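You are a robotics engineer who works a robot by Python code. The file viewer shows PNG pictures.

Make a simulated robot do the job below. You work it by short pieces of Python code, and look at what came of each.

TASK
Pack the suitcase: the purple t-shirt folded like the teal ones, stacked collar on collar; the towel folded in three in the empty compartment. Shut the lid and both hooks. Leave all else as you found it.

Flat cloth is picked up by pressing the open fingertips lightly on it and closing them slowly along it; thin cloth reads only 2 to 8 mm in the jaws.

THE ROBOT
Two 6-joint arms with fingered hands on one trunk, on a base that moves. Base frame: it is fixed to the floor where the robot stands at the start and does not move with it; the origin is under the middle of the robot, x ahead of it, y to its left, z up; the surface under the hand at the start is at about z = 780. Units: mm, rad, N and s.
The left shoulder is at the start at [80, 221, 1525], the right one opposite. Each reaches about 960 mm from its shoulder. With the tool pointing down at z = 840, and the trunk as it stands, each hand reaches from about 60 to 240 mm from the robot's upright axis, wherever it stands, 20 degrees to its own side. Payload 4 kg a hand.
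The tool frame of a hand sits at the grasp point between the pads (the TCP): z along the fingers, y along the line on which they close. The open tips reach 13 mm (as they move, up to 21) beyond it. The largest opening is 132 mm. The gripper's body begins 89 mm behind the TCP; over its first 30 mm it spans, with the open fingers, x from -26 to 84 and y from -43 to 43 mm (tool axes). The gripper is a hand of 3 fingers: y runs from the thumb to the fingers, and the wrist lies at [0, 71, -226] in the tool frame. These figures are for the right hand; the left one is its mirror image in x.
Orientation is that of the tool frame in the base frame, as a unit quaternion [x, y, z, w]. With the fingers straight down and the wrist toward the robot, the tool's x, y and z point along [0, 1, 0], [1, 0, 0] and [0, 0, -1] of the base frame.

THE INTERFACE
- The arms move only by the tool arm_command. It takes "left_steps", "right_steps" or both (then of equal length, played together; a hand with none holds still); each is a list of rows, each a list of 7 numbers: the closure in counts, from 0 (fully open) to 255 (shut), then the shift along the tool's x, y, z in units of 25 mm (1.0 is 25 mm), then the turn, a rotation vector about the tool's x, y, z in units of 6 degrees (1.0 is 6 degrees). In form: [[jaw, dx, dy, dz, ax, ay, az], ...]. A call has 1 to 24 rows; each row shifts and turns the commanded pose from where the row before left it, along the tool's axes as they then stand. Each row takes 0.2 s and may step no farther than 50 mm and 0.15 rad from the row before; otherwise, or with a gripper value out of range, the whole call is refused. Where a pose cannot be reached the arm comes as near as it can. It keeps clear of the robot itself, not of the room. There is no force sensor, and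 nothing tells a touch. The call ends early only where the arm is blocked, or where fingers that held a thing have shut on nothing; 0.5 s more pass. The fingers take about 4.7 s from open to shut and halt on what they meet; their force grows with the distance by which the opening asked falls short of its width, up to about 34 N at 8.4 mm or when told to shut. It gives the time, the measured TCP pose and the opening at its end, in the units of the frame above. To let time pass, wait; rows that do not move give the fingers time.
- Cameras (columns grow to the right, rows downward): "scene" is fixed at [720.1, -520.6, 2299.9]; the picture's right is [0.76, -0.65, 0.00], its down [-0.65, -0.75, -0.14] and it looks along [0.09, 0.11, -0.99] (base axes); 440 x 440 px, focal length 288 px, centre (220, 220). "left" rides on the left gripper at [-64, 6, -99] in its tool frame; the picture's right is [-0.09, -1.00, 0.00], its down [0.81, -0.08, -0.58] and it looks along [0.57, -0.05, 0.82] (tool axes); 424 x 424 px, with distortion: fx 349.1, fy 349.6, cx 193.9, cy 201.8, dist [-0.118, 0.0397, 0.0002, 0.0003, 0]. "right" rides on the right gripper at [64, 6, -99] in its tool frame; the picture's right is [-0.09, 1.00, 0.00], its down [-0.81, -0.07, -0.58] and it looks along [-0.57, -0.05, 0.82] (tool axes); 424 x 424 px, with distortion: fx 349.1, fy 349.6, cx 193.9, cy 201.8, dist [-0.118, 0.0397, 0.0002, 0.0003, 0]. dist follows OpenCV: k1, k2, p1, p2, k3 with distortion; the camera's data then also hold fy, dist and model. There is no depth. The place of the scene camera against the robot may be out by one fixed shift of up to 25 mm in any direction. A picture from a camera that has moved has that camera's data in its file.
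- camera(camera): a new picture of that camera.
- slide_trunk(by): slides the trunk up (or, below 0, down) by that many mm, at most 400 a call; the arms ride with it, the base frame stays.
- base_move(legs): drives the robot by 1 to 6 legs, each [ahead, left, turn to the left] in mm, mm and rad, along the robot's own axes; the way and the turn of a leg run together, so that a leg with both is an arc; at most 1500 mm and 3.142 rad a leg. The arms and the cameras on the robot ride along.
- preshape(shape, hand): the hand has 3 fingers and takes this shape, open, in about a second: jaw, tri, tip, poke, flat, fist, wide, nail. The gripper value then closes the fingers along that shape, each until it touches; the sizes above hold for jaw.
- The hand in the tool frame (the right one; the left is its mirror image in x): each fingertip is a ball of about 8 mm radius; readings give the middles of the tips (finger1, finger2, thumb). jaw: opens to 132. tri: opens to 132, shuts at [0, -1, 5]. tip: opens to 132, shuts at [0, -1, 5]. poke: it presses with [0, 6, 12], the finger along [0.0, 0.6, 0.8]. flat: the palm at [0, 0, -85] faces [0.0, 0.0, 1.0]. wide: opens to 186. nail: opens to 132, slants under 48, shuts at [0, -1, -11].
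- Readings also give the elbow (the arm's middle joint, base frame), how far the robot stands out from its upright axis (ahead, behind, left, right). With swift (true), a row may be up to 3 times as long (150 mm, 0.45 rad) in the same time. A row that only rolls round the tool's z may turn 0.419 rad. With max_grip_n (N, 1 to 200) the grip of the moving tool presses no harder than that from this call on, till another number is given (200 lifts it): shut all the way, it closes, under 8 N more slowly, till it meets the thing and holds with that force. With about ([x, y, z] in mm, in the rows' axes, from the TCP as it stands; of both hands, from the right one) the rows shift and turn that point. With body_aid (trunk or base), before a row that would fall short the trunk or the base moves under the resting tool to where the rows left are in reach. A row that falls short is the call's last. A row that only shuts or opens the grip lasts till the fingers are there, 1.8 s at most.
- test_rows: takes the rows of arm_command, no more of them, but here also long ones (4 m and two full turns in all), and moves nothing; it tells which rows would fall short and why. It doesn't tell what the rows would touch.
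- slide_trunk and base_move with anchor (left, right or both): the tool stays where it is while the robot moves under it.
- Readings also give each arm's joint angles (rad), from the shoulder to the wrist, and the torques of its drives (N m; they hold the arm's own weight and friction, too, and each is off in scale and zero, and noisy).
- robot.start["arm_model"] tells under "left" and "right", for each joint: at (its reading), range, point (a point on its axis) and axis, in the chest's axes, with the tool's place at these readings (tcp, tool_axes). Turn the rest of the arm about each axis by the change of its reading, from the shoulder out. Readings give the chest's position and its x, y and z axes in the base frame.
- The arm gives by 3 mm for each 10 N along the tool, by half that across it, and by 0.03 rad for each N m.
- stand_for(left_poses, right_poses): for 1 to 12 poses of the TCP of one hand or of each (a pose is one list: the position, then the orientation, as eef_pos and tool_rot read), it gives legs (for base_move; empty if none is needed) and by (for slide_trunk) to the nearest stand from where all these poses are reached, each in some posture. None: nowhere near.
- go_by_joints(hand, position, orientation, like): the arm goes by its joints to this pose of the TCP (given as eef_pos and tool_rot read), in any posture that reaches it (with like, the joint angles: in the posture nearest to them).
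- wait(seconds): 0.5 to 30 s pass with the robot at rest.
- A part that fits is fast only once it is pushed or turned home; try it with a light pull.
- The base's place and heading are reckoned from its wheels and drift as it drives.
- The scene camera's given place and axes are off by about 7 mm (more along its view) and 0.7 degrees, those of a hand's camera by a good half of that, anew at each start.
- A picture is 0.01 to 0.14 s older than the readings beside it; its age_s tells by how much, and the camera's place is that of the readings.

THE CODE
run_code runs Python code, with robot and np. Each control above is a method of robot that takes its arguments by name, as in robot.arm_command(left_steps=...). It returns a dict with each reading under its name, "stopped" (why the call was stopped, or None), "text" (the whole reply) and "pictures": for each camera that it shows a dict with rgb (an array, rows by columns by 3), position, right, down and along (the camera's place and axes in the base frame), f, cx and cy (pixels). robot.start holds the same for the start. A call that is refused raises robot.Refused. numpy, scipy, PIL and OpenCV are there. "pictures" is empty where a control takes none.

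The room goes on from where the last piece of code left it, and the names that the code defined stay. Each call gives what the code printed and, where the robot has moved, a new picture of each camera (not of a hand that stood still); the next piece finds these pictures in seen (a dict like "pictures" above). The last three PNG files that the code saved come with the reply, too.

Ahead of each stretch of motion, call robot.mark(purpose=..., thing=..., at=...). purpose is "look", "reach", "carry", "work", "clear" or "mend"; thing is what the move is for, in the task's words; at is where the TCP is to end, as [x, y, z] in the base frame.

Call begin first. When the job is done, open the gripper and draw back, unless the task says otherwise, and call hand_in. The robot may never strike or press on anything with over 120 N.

Request:
begin()

```text
The code runs in /workdir/runs/start0.
clock: 0.0
left_eef_pos: [459.9, 501.2, 878.2]
left_tool_rot: [0.707, 0.707, -0.001, 0.001]
left_width: 131.9
left_shape: jaw
left_fingertips: [[-12.4, 73.6, 4.6], [12.6, 74.0, 5.6], [-0.6, -74.6, 3.8]]
left_joint angles: [0.557, 0.45, 0.0, 0.944, -0.379, -1.983, -0.604]
left_joint torques: [0.42, 19.81, -0.87, 8.0, -0.17, -0.45, -0.04]
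left_elbow: [247.0, 325.0, 1204.0]
right_eef_pos: [595.8, 73.0, 1004.8]
right_tool_rot: [0.707, 0.707, 0.0, 0.0]
right_width: 131.9
right_shape: jaw
right_fingertips: [[12.0, 73.8, 5.7], [-11.8, 73.9, 4.5], [0.7, -75.5, 3.4]]
right_joint angles: [-0.464, 0.92, 0.0, 0.482, 0.325, -2.019, 0.511]
right_joint torques: [-1.0, 21.64, 0.1, 6.62, 0.24, -0.39, -0.15]
right_elbow: [367.0, -77.0, 1328.0]
trunk travel left (down, up): [-778.0, 62.0]
robot x, y, heading: [-2.6, -5.4, 0.001]
stands out: [730.0, 290.0, 560.0, 320.0]
chest position: [4.8, 2.4, 1525.2]
chest axes: [[1.0, 0.0, -0.0032], [0.0, 1.0, -0.0016], [0.0032, 0.0016, 1.0]]
at 0 s; pictures: scene, right, left
```

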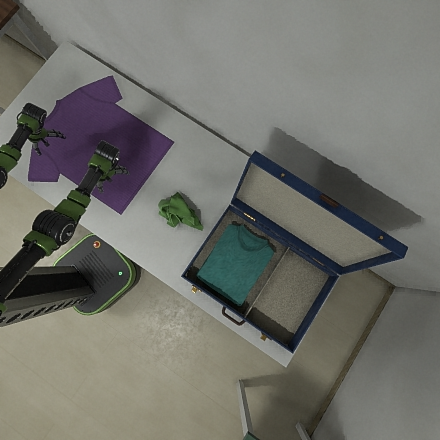

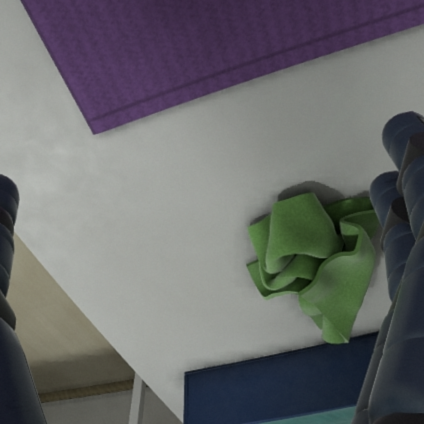

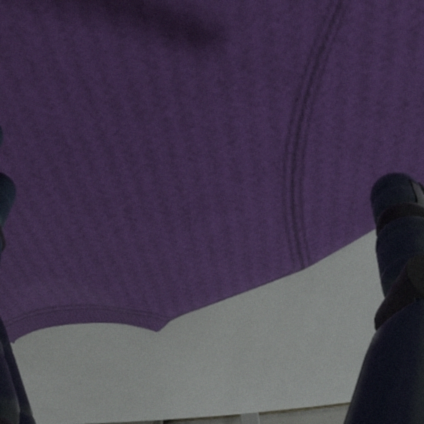

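```python
from PIL import Image
import json
st=robot.start
print(st.keys())
for k,v in st['pictures'].items():
    print(k,{a:(b if a!='rgb' else b.shape) for a,b in v.items()})
print(st['arm_model'])
im=Image.fromarray(st['pictures']['scene']['rgb'])
im.resize((1320,1320),Image.LANCZOS).save('s.png')
im.crop((170,140,420,380)).resize((1250,1200),Image.LANCZOS).save('s2.png')
im.crop((0,50,220,250)).resize((1320,1200),Image.LANCZOS).save('s3.png')
```

```text
dict_keys(['stopped', 'text', 'clock', 'left_eef_pos', 'left_tool_rot', 'left_width', 'left_shape', 'left_fingertips', 'left_joint angles', 'left_joint torques', 'left_elbow', 'right_eef_pos', 'right_tool_rot', 'right_width', 'right_shape', 'right_fingertips', 'right_joint angles', 'right_joint torques', 'right_elbow', 'trunk travel left (down, up)', 'robot x, y, heading', 'stands out', 'chest position', 'chest axes', 'pictures', 'arm_model'])
scene {'position': array([ 720.1, -520.6, 2299.9]), 'right': array([ 0.7557, -0.6549,  0.    ]), 'down': array([-0.6484, -0.7482, -0.1408]), 'along': array([ 0.0922,  0.1064, -0.99  ]), 'f': 288.0, 'cx': 220.0, 'cy': 220.0, 'age_s': 0.106, 'rgb': (440, 440, 3)}
right {'position': array([ 602.7,  135.9, 1103.5]), 'right': array([ 9.958e-01, -9.150e-02, -3.000e-04]), 'down': array([-0.0748, -0.8152,  0.5743]), 'along': array([-0.0527, -0.5719, -0.8186]), 'f': 349.1, 'cx': 193.9, 'cy': 201.8, 'fy': 349.6, 'dist': array([-0.118 ,  0.0397,  0.0002,  0.0003,  0.    ]), 'model': 'radial', 'age_s': 0.045, 'rgb': (424, 424, 3)}
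left {'position': array([465.1, 436.6, 977.3]), 'right': array([-9.957e-01, -9.360e-02,  4.000e-04]), 'down': array([-0.0763,  0.8142,  0.5756]), 'along': array([-0.0542,  0.573 , -0.8178]), 'f': 349.1, 'cx': 193.9, 'cy': 201.8, 'fy': 349.6, 'dist': array([-0.118 ,  0.0397,  0.0002,  0.0003,  0.    ]), 'model': 'radial', 'age_s': 0.014, 'rgb': (424, 424, 3)}
{'left': {'at': [0.55746, 0.44977, 0.0, 0.94335, -0.37909, -1.982, -0.60353], 'range': [[-1.8675, 1.8675], [-1.15192, 2.16421], [0.0, 0.0], [0.03491, 2.56563], [-2.86234, 2.86234], [-2.00713, 2.00713], [-3.00197, 3.00197]], 'point': [[74.9, 218.2, 104.3], [75.2, 218.4, 0.7], [117.0, 244.4, -100.4], [243.6, 323.2, -319.8], [329.5, 376.8, -376.1], [523.9, 497.9, -416.4], [479.2, 498.0, -470.3]], 'axis': [[-0.0032, -0.0016, 1.0], [0.529, -0.8486, 0.0003], [0.0, 0.0, 0.0], [0.529, -0.8486, 0.0003], [-0.8358, -0.5209, 0.1732], [0.4371, -0.8224, -0.3641], [0.6386, -0.0013, 0.7696]], 'slides': [False, False, False, False, False, False, False], 'tcp': [454.4, 498.4, -642.4], 'tool_axes': [[-0.0004, 1.0, 0.0021], [1.0, 0.0004, 0.0055], [0.0055, 0.0021, -1.0]]}, 'right': {'at': [-0.46443, 0.91909, 0.0, 0.48154, 0.32481, -2.02004, 0.51103], 'range': [[-1.8675, 1.8675], [-1.15192, 2.16421], [0.0, 0.0], [0.03491, 2.56563], [-2.86234, 2.86234], [-2.00713, 2.00713], [-3.00197, 3.00197]], 'point': [[74.9, -223.4, 103.6], [75.2, -223.3, 0.0], [155.4, -183.1, -67.9], [362.9, -79.1, -196.1], [453.8, -33.6, -251.7], [658.8, 69.2, -290.3], [614.2, 69.3, -344.2]], 'axis': [[0.0032, 0.0016, -1.0], [0.448, -0.894, 0.0], [0.0, 0.0, 0.0], [0.448, -0.894, 0.0], [0.8816, 0.4418, -0.1659], [0.3772, -0.871, -0.3147], [-0.6383, 0.0016, -0.7698]], 'slides': [False, False, False, False, False, False, False], 'tcp': [589.4, 69.8, -516.3], 'tool_axes':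 [[-0.0009, 1.0, 0.0029], [1.0, 0.0009, 0.0058], [0.0058, 0.0029, -1.0]]}}
at 0 s; pictures: s.png, s2.png, s3.png
```

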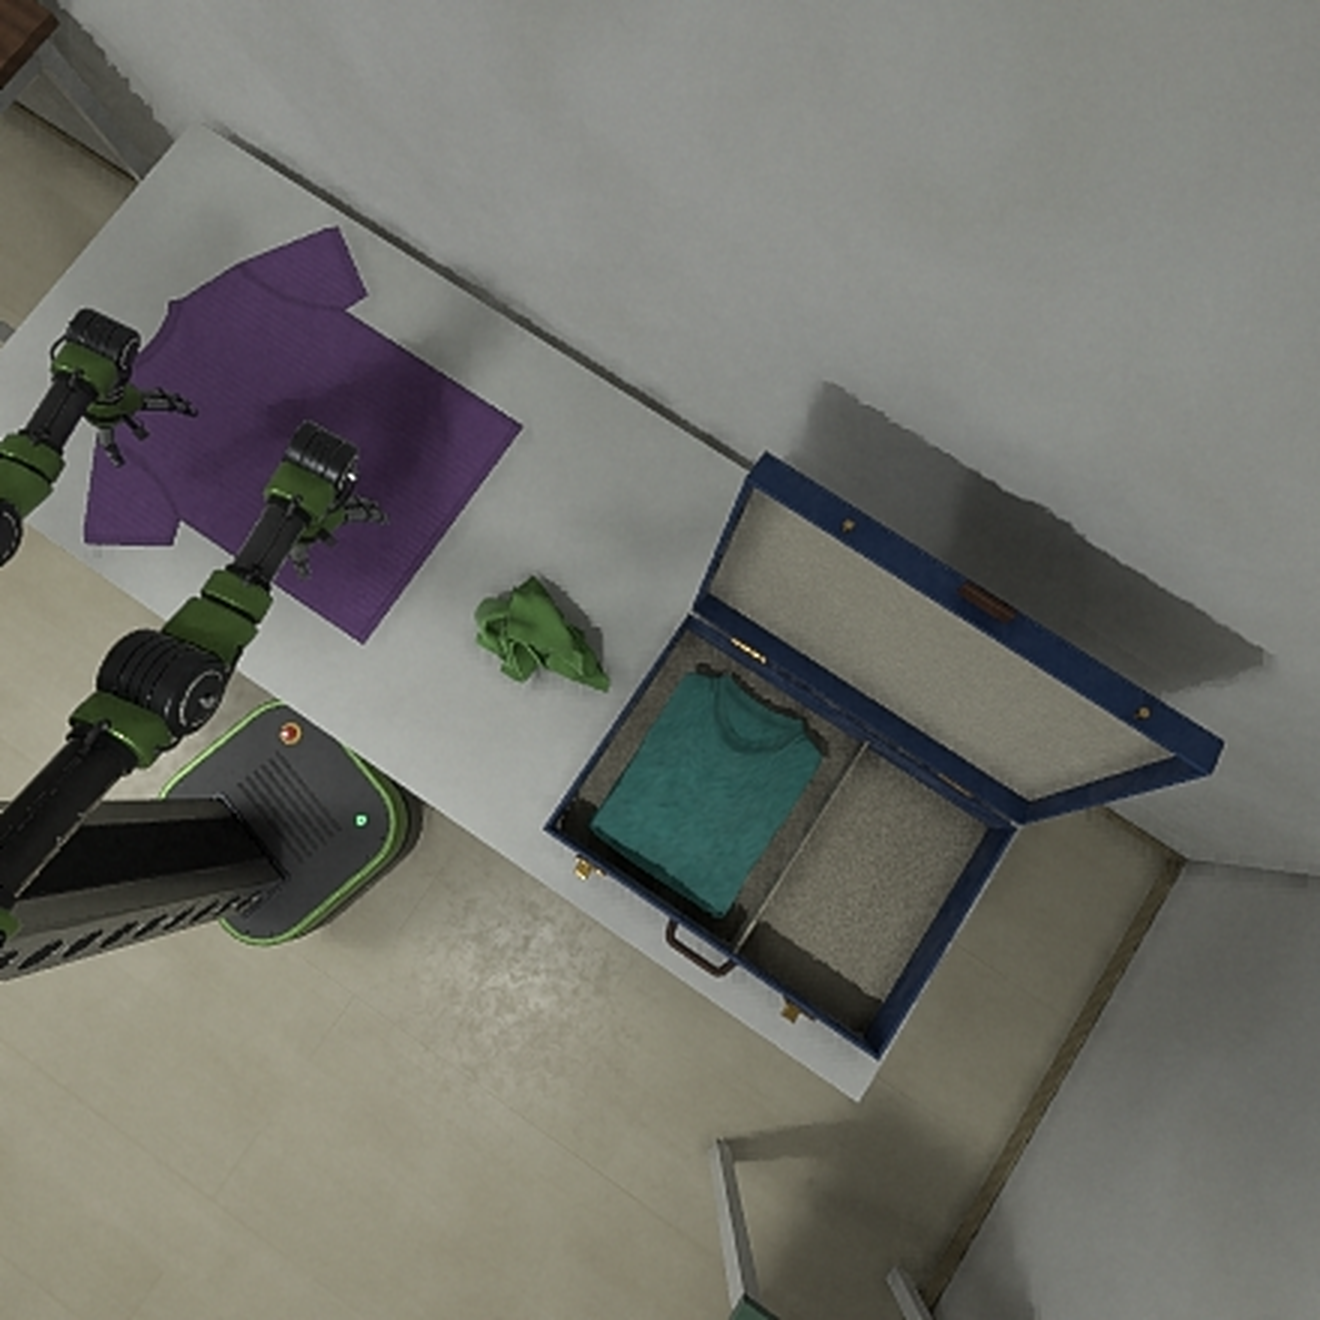

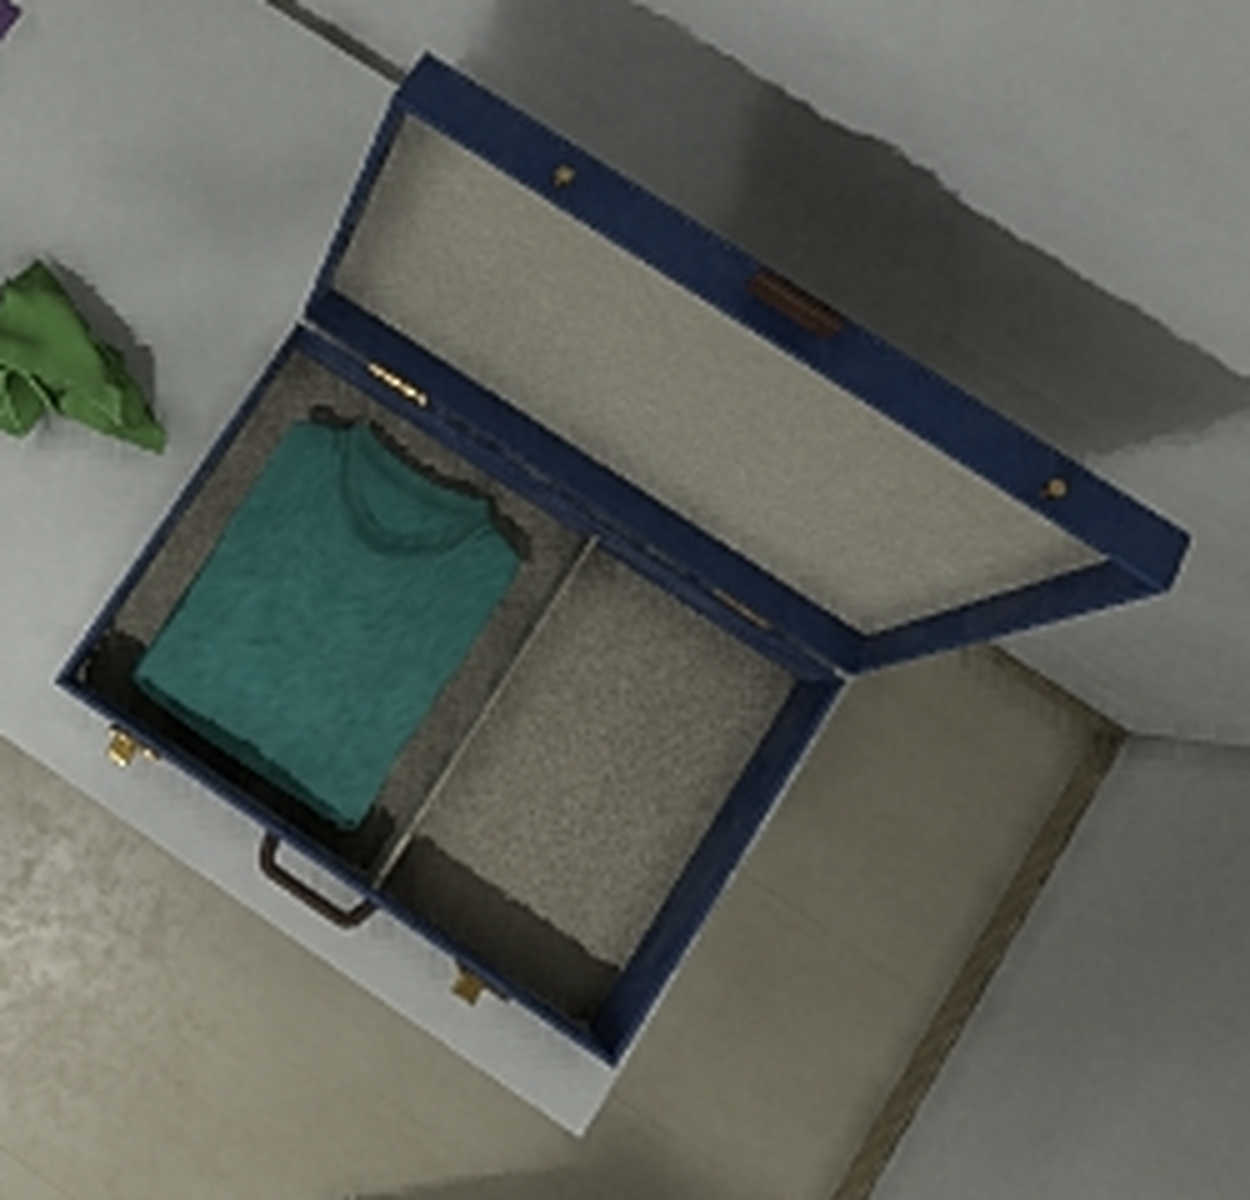

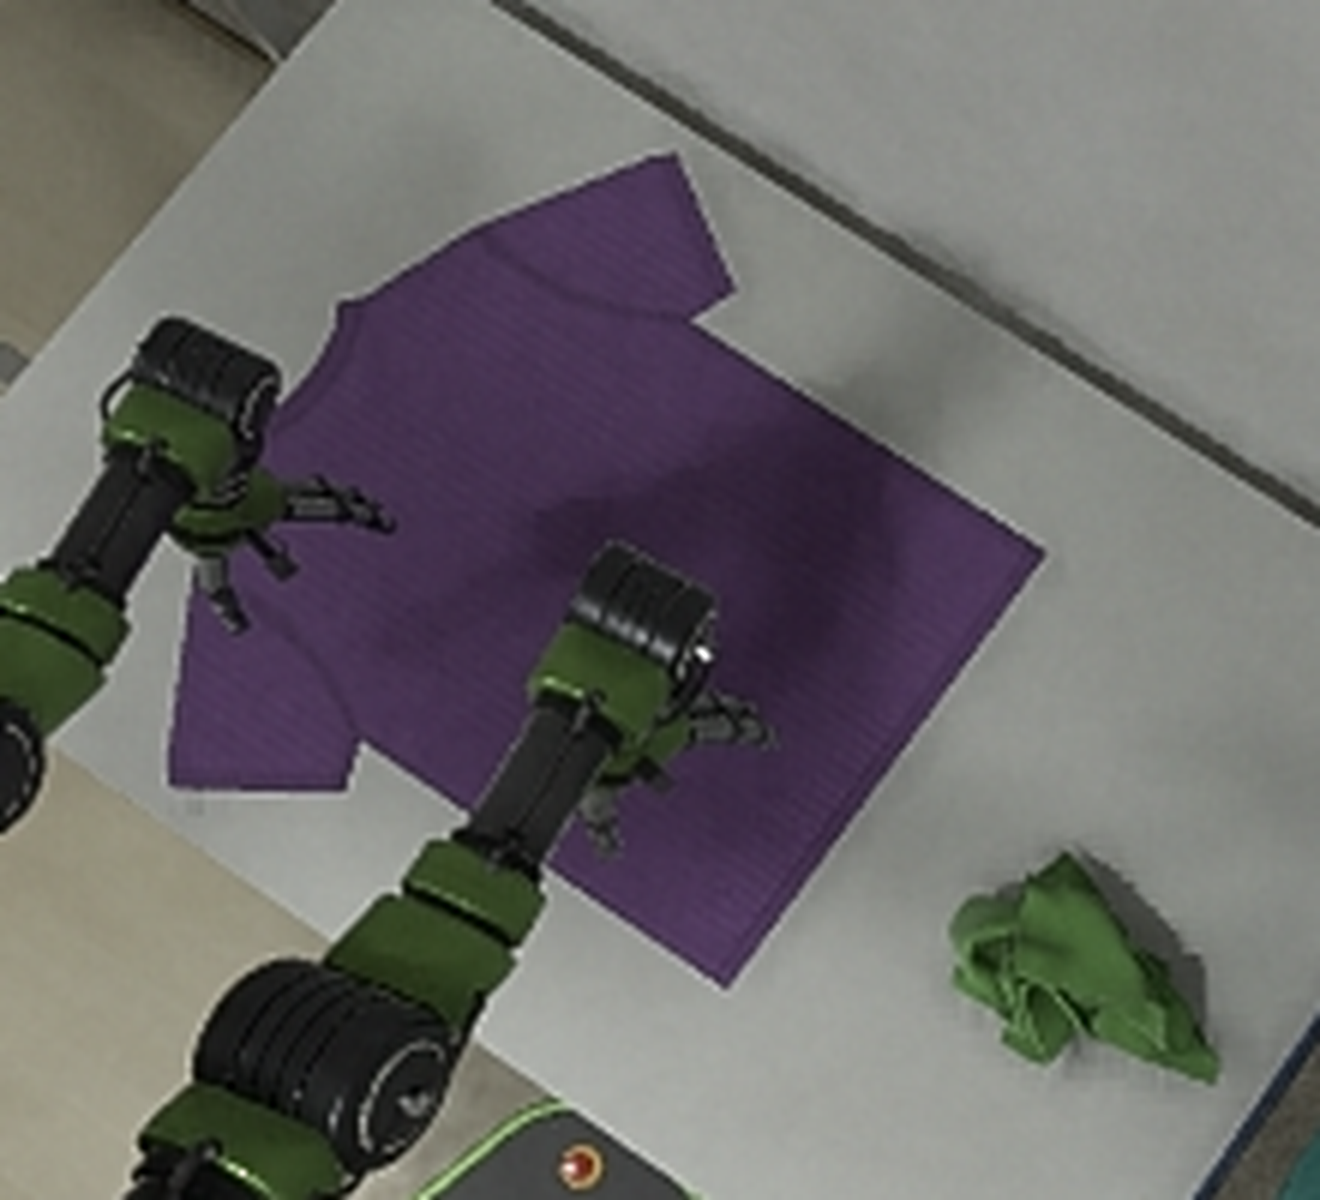

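```python
import cv2
from scipy.spatial.transform import Rotation as Rot, Slerp
from PIL import ImageDraw
np.set_printoptions(precision=1,suppress=True)
def proj(c,P):
    P=np.asarray(P,float); d=P-np.array(c['position'])
    z=d@np.array(c['along']); x=d@np.array(c['right'])/z; y=d@np.array(c['down'])/z
    if 'dist' in c:
        k1,k2,p1,p2,k3=c['dist']; r2=x*x+y*y; s=1+k1*r2+k2*r2**2+k3*r2**3
        x,y=x*s+2*p1*x*y+p2*(r2+2*x*x), y*s+p1*(r2+2*y*y)+2*p2*x*y
    u=c['f']*x+c['cx']; v=c.get('fy',c['f'])*y+c['cy']
    return np.stack([np.where(z>0,u,-1e4),np.where(z>0,v,-1e4)],-1)
def ray(c,u,v):
    if 'dist' in c:
        K=np.array([[c['f'],0,c['cx']],[0,c['fy'],c['cy']],[0,0,1]])
        x,y=cv2.undistortPoints(np.array([[[u,v]]],float),K,np.array(c['dist']))[0,0]
    else: x,y=(u-c['cx'])/c['f'],(v-c['cy'])/c['f']
    d=np.array(c['along'])+x*np.array(c['right'])+y*np.array(c['down'])
    return np.array(c['position'],float),d/np.linalg.norm(d)
def unp(c,u,v,z=780):
    o,d=ray(c,u,v); return o+d*(z-o[2])/d[2]
def tri(*obs):
    A=np.zeros((3,3));b=np.zeros(3);R=[]
    for c,u,v in obs:
        o,d=ray(c,u,v);M=np.eye(3)-np.outer(d,d);A+=M;b+=M@o;R.append((o,M))
    p=np.linalg.solve(A,b); return p,[round(float(np.linalg.norm(M@(p-o))),1) for o,M in R]
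def ortho(c,x0,x1,y0,y1,z=780,s=1.0,name=None,grid=100,gain=1.0,pts=None):
    # up = +x, right = -y
    xs=np.arange(x1,x0,-1/s); ys=np.arange(y1,y0,-1/s)
    Y,X=np.meshgrid(ys,xs); P=np.stack([X,Y,np.full_like(X,z)],-1)
    uv=proj(c,P).astype(np.float32)
    im=cv2.remap(c['rgb'],uv[...,0],uv[...,1],cv2.INTER_CUBIC)
    im=np.clip(im.astype(float)*gain,0,255).astype(np.uint8)
    I=Image.fromarray(im);D=ImageDraw.Draw(I,'RGBA')
    if grid:
        for x in np.arange(np.ceil(x0/grid)*grid,x1,grid):
            D.line([(0,(x1-x)*s),(I.width,(x1-x)*s)],fill=(255,255,0,70));D.text((2,(x1-x)*s),str(int(x)),fill=(255,255,0,255))
        for y in np.arange(np.ceil(y0/grid)*grid,y1,grid):
            D.line([((y1-y)*s,0),((y1-y)*s,I.height)],fill=(255,255,0,70));D.text(((y1-y)*s+2,2),str(int(y)),fill=(255,255,0,255))
    if pts is not None:
        for p in pts:
            a,b=(y1-p[1])*s,(x1-p[0])*s; D.ellipse([a-3,b-3,a+3,b+3],outline=(255,0,0,255))
    if name: I.save(name)
    return I
def big(c,name,s=2.5,box=None,gain=1.0):
    I=Image.fromarray(np.clip(c['rgb'].astype(float)*gain,0,255).astype(np.uint8))
    if box: I=I.crop(box)
    I=I.resize((int(I.width*s),int(I.height*s)),Image.BICUBIC); I.save(name)
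S0=st['pictures']['scene'];R0=st['pictures']['right'];L0=st['pictures']['left']
ortho(S0,100,1100,-1250,950,780,0.8,'o.png')
for n,p in dict(hemN=(726,988),hemF=(1045,552),pitF=(692,320),slF1=(735,288),slF2=(676,152),shF=(480,233),colF=(340,302),pitN=(362,742),slN1=(347,791),slN2=(168,785)).items():
    print(n,unp(S0,p[0]/6-0.5,50+p[1]/6-0.5))
print('R hemN',unp(R0,93,134), unp(R0,424,24),unp(R0,21,0))
print('L',unp(L0,157,331),unp(L0,170,320),unp(L0,305,268),unp(L0,375,230),unp(L0,12,343))
print(tri((R0,93,134),(S0,726/6-.5,50+988/6-.5)))
```

```text
hemN [480.3  14.9 780. ]
hemF [955.5 143.3 780. ]
pitF [850.5 538.5 780. ]
slF1 [901.2 537.5 780. ]
slF2 [945.1 684.6 780. ]
shF [752.9 740.4 780. ]
colF [610.5 770.6 780. ]
pitN [370.2 410.2 780. ]
slN1 [332.6 382.1 780. ]
slN2 [213.4 492.8 780. ]
R hemN [488.1   2.3 780. ] [800.6  81.3 780. ] [455.8 129.7 780. ]
L [473.  728.3 780. ] [461.5 709.6 780. ] [356.1 631.8 780. ] [313. 588. 780.] [622.6 769.8 780. ]
(array([487.5,   8.6, 793.3]), [5.2, 5.2])
at 0 s; pictures: o.png
```

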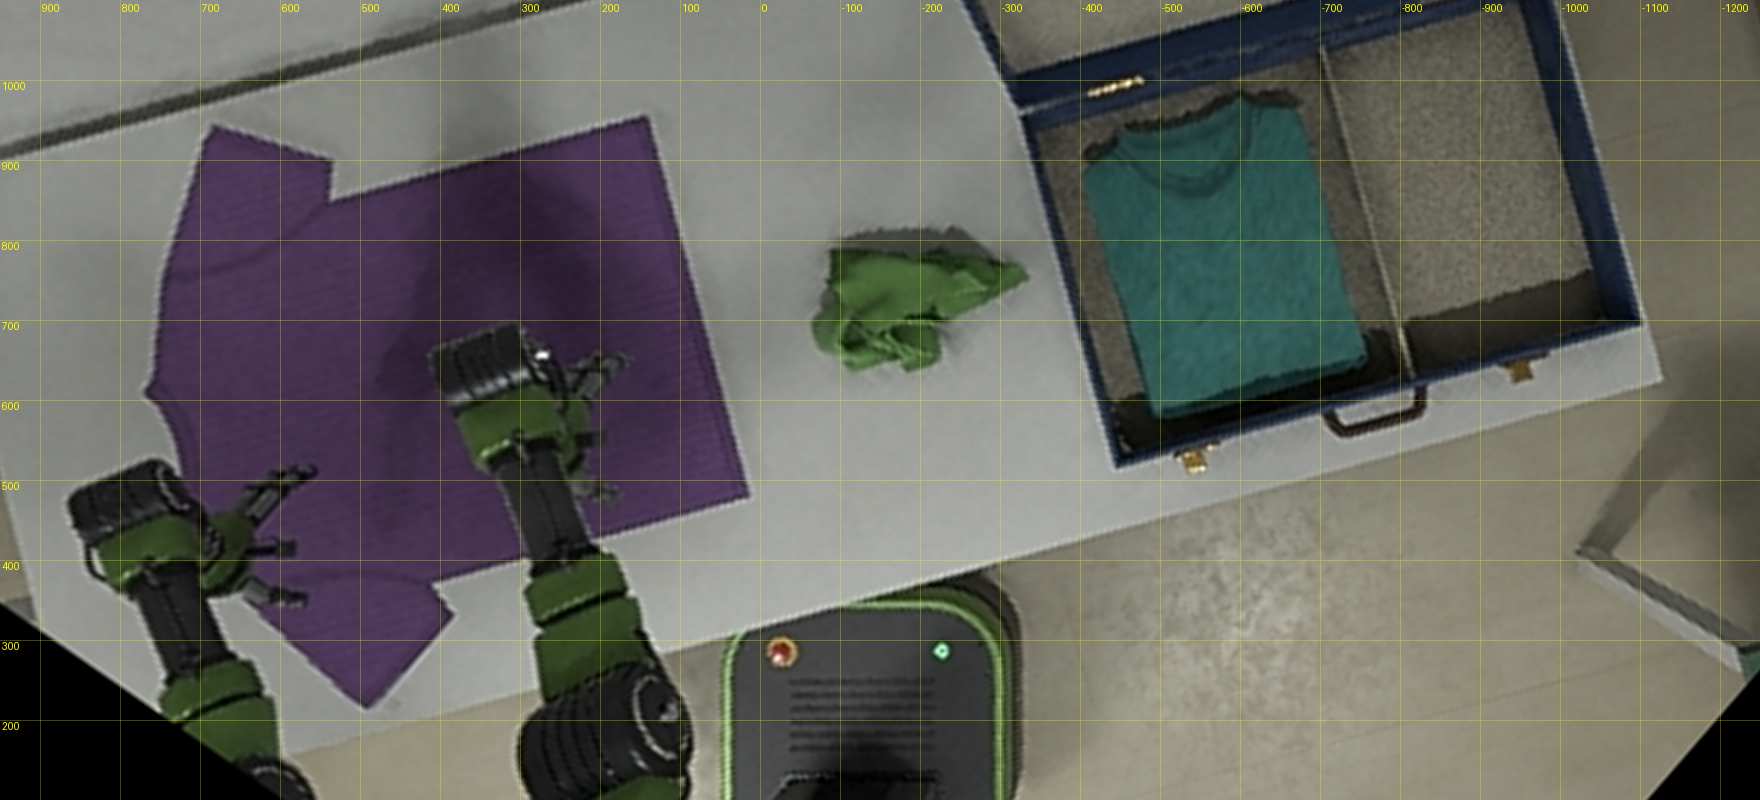

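```python
TH=np.radians(15.0)
U=np.array([np.cos(TH),np.sin(TH),0]);V=np.array([-np.sin(TH),np.cos(TH),0]);Z=np.array([0,0,1.])
RT=np.stack([U,V,Z],1)
def T2B(p): return np.asarray(p,float)@RT.T
def B2T(p): return np.asarray(p,float)@RT
def ot(c,u0,u1,v0,v1,z=780,s=1.0,name=None,grid=100,gain=1.0,pts=None):
    c2=dict(c)
    for k in ['position','right','down','along']: c2[k]=B2T(c[k])
    return ortho(c2,u0,u1,v0,v1,z,s,name,grid,gain,pts)
ot(S0,100,1300,-1400,950,780,0.8,'o.png',gain=1.3)
ot(S0,-1300,1300,-1900,1500,0,0.4,'o2.png',grid=200,gain=1.3)
for n,p in dict(hemN=(726,988),hemF=(1045,552),pitF=(692,320),slF1=(735,288),slF2=(676,152),shF=(480,233),colF=(340,302),pitN=(362,742),slN1=(347,791),slN2=(168,785)).items():
    print(n,B2T(unp(S0,p[0]/6-0.5,50+p[1]/6-0.5)))
print('R',B2T(unp(R0,93,134)), B2T(unp(R0,424,24)),B2T(unp(R0,21,0)))
print('L',[B2T(unp(L0,*p)) for p in [(157,331),(170,320),(305,268),(375,230),(12,343)]])
```

```text
hemN [ 467.8 -109.9  780. ]
hemF [ 960.  -108.8  780. ]
pitF [960.9 300.  780. ]
slF1 [1009.6  285.9  780. ]
slF2 [1090.1  416.6  780. ]
shF [918.9 520.3 780. ]
colF [789.2 586.3 780. ]
pitN [463.8 300.4 780. ]
slN1 [420.2 283.  780. ]
slN2 [333.6 420.8 780. ]
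R [ 472.1 -124.1  780. ] [ 794.3 -128.7  780. ] [473.8   7.3 780. ]
L [array([645.4, 581. , 780. ]), array([629.5, 566. , 780. ]), array([507.4, 518.1, 780. ]), array([454.5, 487. , 780. ]), array([800.7, 582.4, 780. ])]
at 0 s; pictures: o.png, o2.png
```

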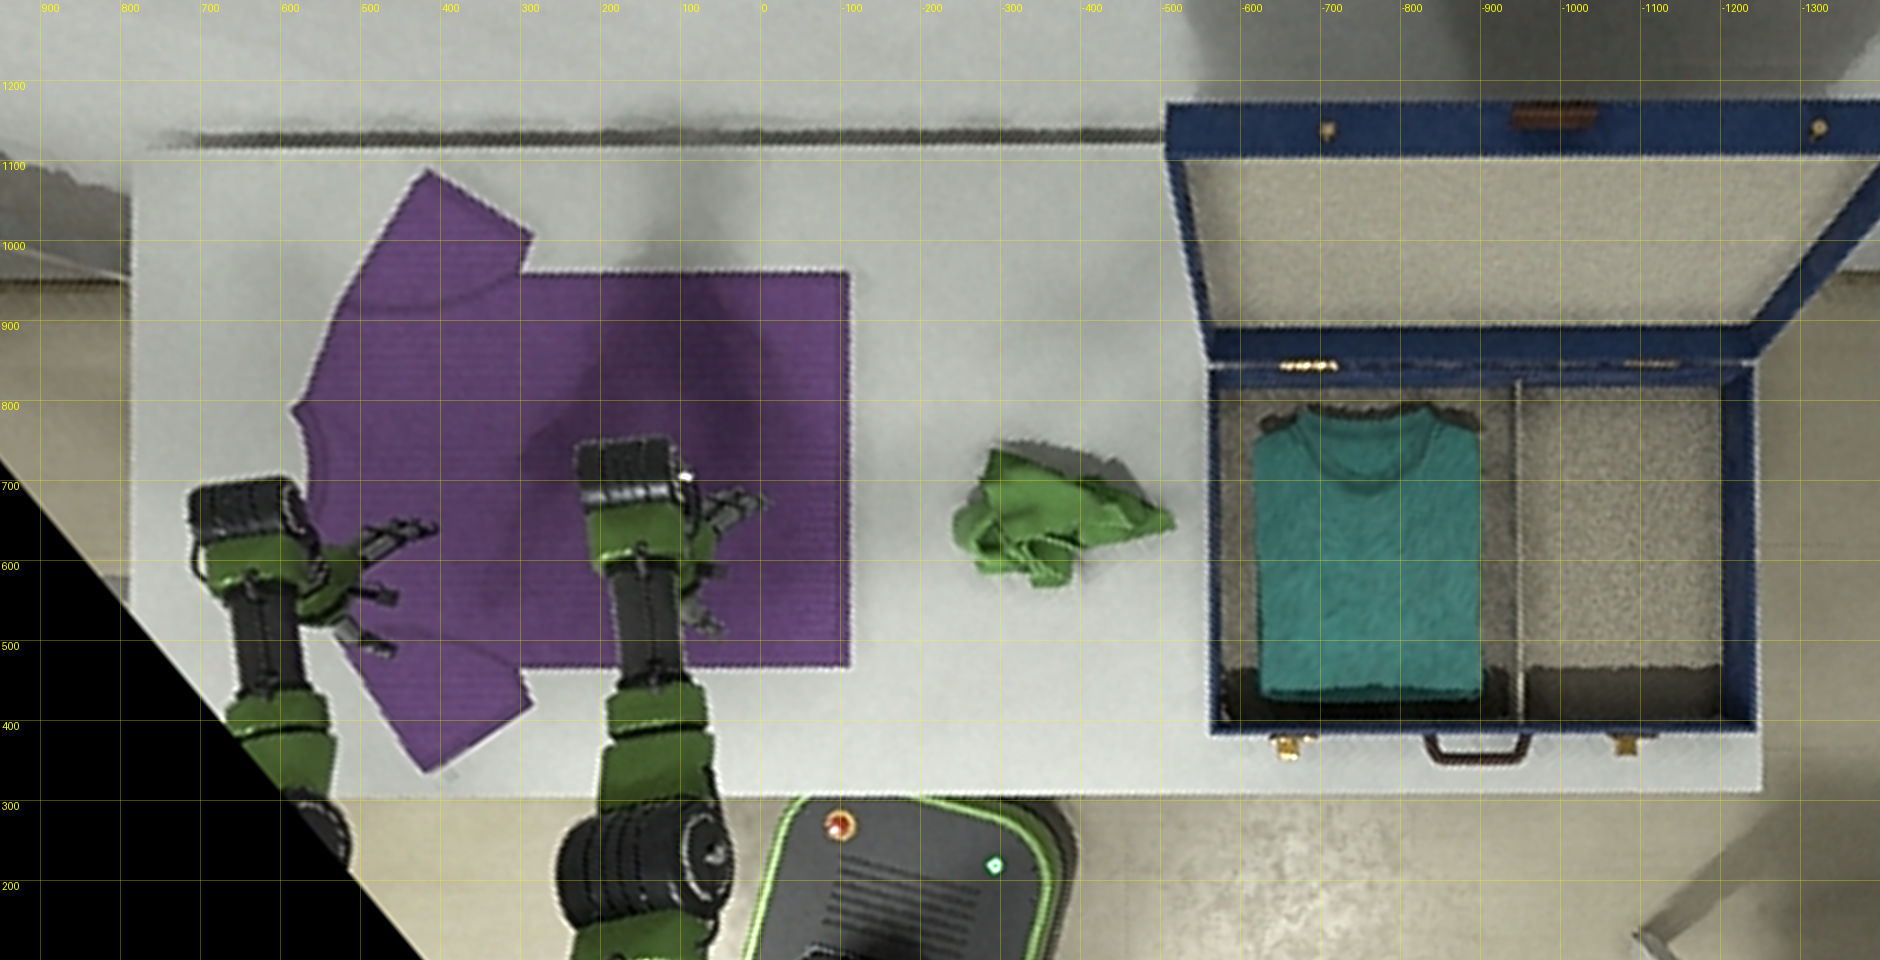

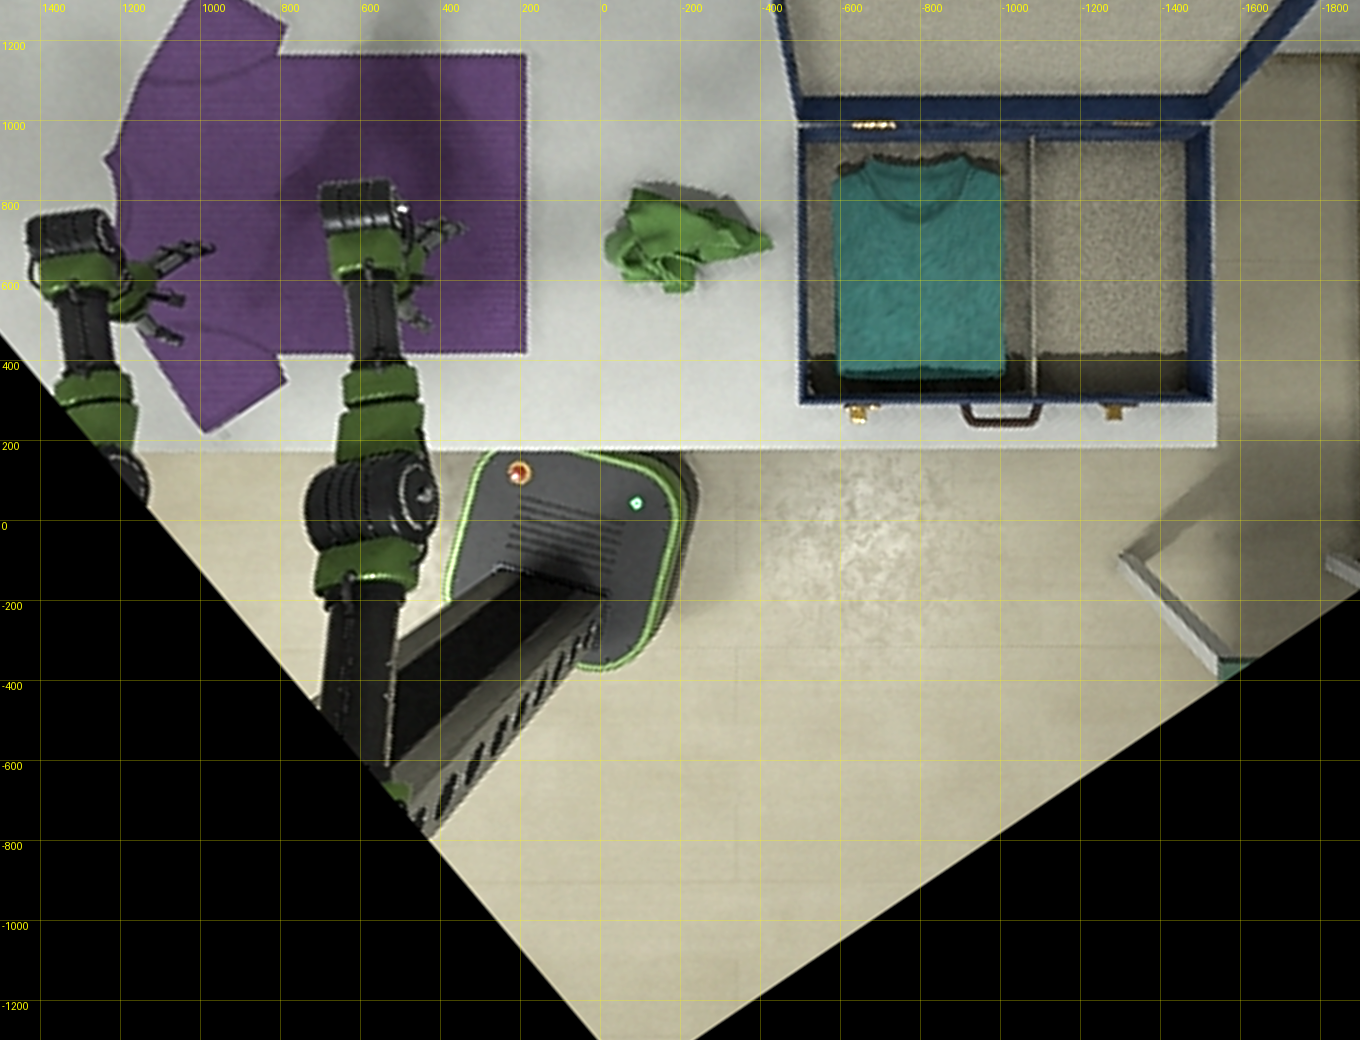

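```python
from scipy.optimize import least_squares
AM=st['arm_model']
JI=[0,1,3,4,5,6]
def fk(h,q,full=False):
    m=AM[h];R=np.eye(3);t=np.zeros(3);pts=[]
    for k,i in enumerate(JI):
        p=np.array(m['point'][i]);a=np.array(m['axis'][i]);a=a/np.linalg.norm(a)
        pts.append((R@p+t,R@a))
        Ri=cv2.Rodrigues(a*(q[k]-m['at'][i]))[0]
        t=t+R@(p-Ri@p);R=R@Ri
    P=R@np.array(m['tcp'])+t;M=R@np.array(m['tool_axes']).T
    return (P,M,pts) if full else (P,M)
def lim(h): return np.array([AM[h]['range'][i] for i in JI]).T
def ik(h,P,M,q0,it=60):
    lo,hi=lim(h);q=np.clip(np.array(q0,float),lo,hi)
    for _ in range(it):
        p,m,pts=fk(h,q,True)
        e=np.r_[P-p,200*cv2.Rodrigues(M@m.T)[0].ravel()]
        if np.linalg.norm(e)<0.2: break
        J=np.array([np.r_[np.cross(a,p-o),200*a] for o,a in pts]).T
        dq=np.linalg.solve(J.T@J+100*np.eye(6),J.T@e)
        n=np.abs(dq).max()
        if n>0.4:dq*=0.4/n
        q=np.clip(q+dq,lo,hi)
    return q,np.linalg.norm(e)
def q6(r,h): return np.array(r[h+'_joint angles'])[JI]
def down(yaw,tilt=0,roll=0):
    # yaw (deg): direction of tool y (thumb->fingers) from +x, ccw; tilt: fingers point toward +tool y; roll: about tool y
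    M0=np.array([[0,1,0],[1,0,0],[0,0,-1.]]).T
    return Rot.from_euler('z',yaw,degrees=True).as_matrix()@M0@Rot.from_euler('x',-tilt,degrees=True).as_matrix()@Rot.from_euler('y',roll,degrees=True).as_matrix()
np.set_printoptions(precision=2,suppress=True)
print(down(0,20))
for h in ['left','right']:
    q=q6(st,h);print(q,fk(h,q)[0])
# workspace of left arm: chest frame, TCP dz below the chest; distance ahead of chest axis at y=221
q0=q6(st,'left')
for dz in [-745,-650,-550,-450,-350,-250]:
  print('dz',dz)
  for yaw in [0,-45,-90,-135,180,45,90]:
    s=''
    for x in range(150,1000,50):
        ok=0
        for qs in [np.array([0,0.3,1.0,0,-1.5,0]),np.array([0,0.3,1.0,0,-1.0,np.radians(yaw)]),np.array([0,0.3,1.0,0,-1.0,-np.radians(yaw)])]:
            q,e=ik('left',np.array([x,221,dz]),down(yaw),qs,40)
            if e<1: ok=1;break
        s+='#' if ok else '.'
    print('  yaw %4d'%yaw,s)
```

```text
[[ 0.    0.94  0.34]
 [ 1.    0.    0.  ]
 [ 0.    0.34 -0.94]]
[ 0.56  0.45  0.94 -0.38 -1.98 -0.6 ] [ 454.66  498.23 -642.06]
[-0.46  0.92  0.48  0.33 -2.02  0.51] [ 590.26   70.01 -515.69]
dz -745
  yaw    0 ########.........
  yaw  -45 ########.........
  yaw  -90 #########........
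  yaw -135 ##########.......
  yaw  180 .................
  yaw   45 ########.........
  yaw   90 #########........
dz -650
  yaw    0 .................
  yaw  -45 .......###.......
  yaw  -90 ###########......
  yaw -135 ############.....
  yaw  180 .................
  yaw   45 .......###.......
  yaw   90 ###########......
dz -550
  yaw    0 .................
  yaw  -45 ..........#......
  yaw  -90 .###########.....
  yaw -135 #############....
  yaw  180 #................
  yaw   45 ..........#......
  yaw   90 .###########.....
dz -450
  yaw    0 .................
  yaw  -45 .................
  yaw  -90 ........#####....
  yaw -135 ...###########...
  yaw  180 .................
  yaw   45 .................
  yaw   90 .........####....
dz -350
  yaw    0 .................
  yaw  -45 .................
  yaw  -90 ...........##....
  yaw -135 .....#########...
  yaw  180 .................
  yaw   45 .................
  yaw   90 ...........##....
dz -250
  yaw    0 .................
  yaw  -45 .................
  yaw  -90 ............#....
  yaw -135 .........#####...
  yaw  180 .................
  yaw   45 .................
  yaw   90 ............#....
at 0 s; pictures: none, as the robot has not moved
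```

```python
import time
def Rz(d): return Rot.from_euler('z',d,degrees=True).as_matrix()
def chestT(u,v,hd,z): return (np.array([u,v,z],float),Rz(hd))   # in table frame
def simpath(h,poses,ch,q0,verbose=False):
    # poses in table frame; returns worst error, min limit margin, min elbow z, last q
    cp,cR=ch;q=np.array(q0,float);lo,hi=lim(h);out=[]
    for P,M in poses:
        qn,e=ik(h,cR.T@(np.array(P)-cp),cR.T@M,q)
        dq=np.abs(qn-q).max();q=qn
        pts=fk(h,q,True)[2];el=cR@pts[2][0]+cp;wr=cR@pts[4][0]+cp
        out.append((e,np.minimum(q-lo,hi-q).min(),el,wr,q.copy(),dq))
        if verbose: print(h[0],np.round(P),'e%.1f m%.2f'%out[-1][:2],'el',np.round(el),'q',q,'dq%.2f'%dq)
    return out
def seed(h,P,M,ch):
    cp,cR=ch;best=None
    for r in [0,1.5,-1.5,2.7,-2.7]:
        for az in [0,0.8,-0.8]:
            q,e=ik(h,cR.T@(np.array(P)-cp),cR.T@M,[az,0.3,1.2,0,-1.2,r])
            sc=e+abs(q[3])*0.2+abs(q[0])*0.1
            if best is None or sc<best[0]:best=(sc,q)
    return best[1]
def arc(p0,p1,H,n):
    p0=np.array(p0,float);p1=np.array(p1,float)
    return [p0+(p1-p0)*(1-np.cos(t))/2+np.array([0,0,H*np.sin(t)]) for t in np.linspace(0,np.pi,n)]
for name,ch,hands in [('near',chestT(40,150,0,1290),[('left',(365,410,795),(791,410,805),150,160),('right',(490,-88,795),(666,-88,805),80,-135)]),
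                ('far',chestT(270,150,0,1270),[('left',(1062,410,795),(636,410,810),150,165),('right',(940,-88,795),(756,-88,805),80,135)])]:
    print(name)
    for h,a,b,H,yaw in hands:
        ps=[(p,down(yaw)) for p in arc(a,b,H,7)]
        simpath(h,ps,ch,seed(h,*ps[0],ch),True)
```

```text
near
l [365. 410. 795.] e0.0 m0.17 el [-17. 321. 941.] q [ 0.34 -0.48  2.4   0.43 -1.36  2.48] dq0.00
l [394. 410. 871.] e0.0 m0.05 el [ 44. 347. 921.] q [ 0.3  -0.3   2.51  0.4  -1.62  2.64] dq0.26
l [472. 410. 927.] e0.0 m0.15 el [161. 379. 917.] q [ 0.22  0.02  2.41  0.37 -1.81  2.77] dq0.32
l [578. 410. 950.] e0.0 m0.20 el [261. 393. 944.] q [ 0.16  0.3   2.12  0.33 -1.78  2.8 ] dq0.29
l [684. 410. 932.] e0.1 m0.23 el [326. 396. 980.] q [ 0.13  0.5   1.73  0.3  -1.59  2.77] dq0.39
l [762. 410. 879.] e0.0 m0.30 el [ 367.  397. 1012.] q [ 0.11  0.63  1.32  0.3  -1.32  2.7 ] dq0.41
l [791. 410. 805.] e0.0 m0.38 el [ 382.  397. 1026.] q [ 0.11  0.69  1.    0.33 -1.07  2.62] dq0.32
r [490. -88. 795.] e0.0 m0.44 el [119. -73. 913.] q [ 0.2  -0.09  2.09  0.56 -1.57  2.28] dq0.00
r [502. -88. 836.] e0.0 m0.34 el [146. -78. 914.] q [ 0.19 -0.02  2.14  0.56 -1.67  2.35] dq0.10
r [534. -88. 867.] e0.0 m0.28 el [190. -86. 921.] q [ 0.18  0.1   2.1   0.56 -1.73  2.41] dq0.12
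r [578. -88. 880.] e0.0 m0.28 el [234. -91. 933.] q [ 0.16  0.22  1.98  0.55 -1.72  2.42] dq0.12
r [622. -88. 872.] e0.0 m0.35 el [266. -94. 945.] q [ 0.14  0.31  1.82  0.54 -1.66  2.4 ] dq0.16
r [654. -88. 844.] e0.0 m0.45 el [283. -95. 953.] q [ 0.13  0.36  1.66  0.53 -1.56  2.35] dq0.16
r [666. -88. 805.] e0.0 m0.55 el [283. -94. 953.] q [ 0.13  0.36  1.54  0.54 -1.45  2.29] dq0.12
far
l [1062.  410.  795.] e0.0 m0.31 el [ 653.  397. 1055.] q [ 0.09  0.86  0.72  0.28 -0.93  2.7 ] dq0.00
l [1033.  410.  871.] e0.0 m0.22 el [ 630.  396. 1025.] q [ 0.1   0.76  1.13  0.24 -1.23  2.78] dq0.41
l [956. 410. 929.] e0.0 m0.16 el [589. 396. 985.] q [ 0.11  0.61  1.59  0.24 -1.53  2.84] dq0.46
l [849. 410. 952.] e0.1 m0.12 el [531. 394. 944.] q [ 0.14  0.42  2.01  0.26 -1.77  2.88] dq0.42
l [742. 410. 936.] e0.2 m0.12 el [445. 387. 908.] q [ 0.18  0.17  2.34  0.29 -1.85  2.88] dq0.33
l [665. 410. 884.] e0.0 m0.08 el [335. 366. 894.] q [ 0.23 -0.13  2.49  0.31 -1.72  2.8 ] dq0.30
l [636. 410. 810.] e0.2 m0.16 el [261. 346. 904.] q [ 0.26 -0.34  2.41  0.33 -1.45  2.68] dq0.26
r [940. -88. 795.] e0.0 m0.62 el [553. -59. 956.] q [-0.06  0.48  1.39 -0.51 -1.39 -2.32] dq0.00
r [928. -88. 836.] e0.0 m0.51 el [551. -59. 955.] q [-0.07  0.48  1.52 -0.51 -1.5  -2.39] dq0.13
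r [894. -88. 867.] e0.0 m0.39 el [534. -60. 944.] q [-0.07  0.42  1.7  -0.51 -1.62 -2.44] dq0.18
r [848. -88. 880.] e0.0 m0.30 el [504. -60. 928.] q [-0.08  0.33  1.89 -0.52 -1.7  -2.49] dq0.19
r [802. -88. 872.] e0.0 m0.28 el [463. -63. 912.] q [-0.09  0.21  2.03 -0.52 -1.73 -2.49] dq0.14
r [768. -88. 844.] e0.0 m0.32 el [420. -66. 901.] q [-0.09  0.1   2.1  -0.52 -1.69 -2.46] dq0.12
r [756. -88. 805.] e0.0 m0.42 el [391. -68. 896.] q [-0.1   0.02  2.06 -0.52 -1.59 -2.4 ] dq0.10
at 0 s; pictures: none, as the robot has not moved
```

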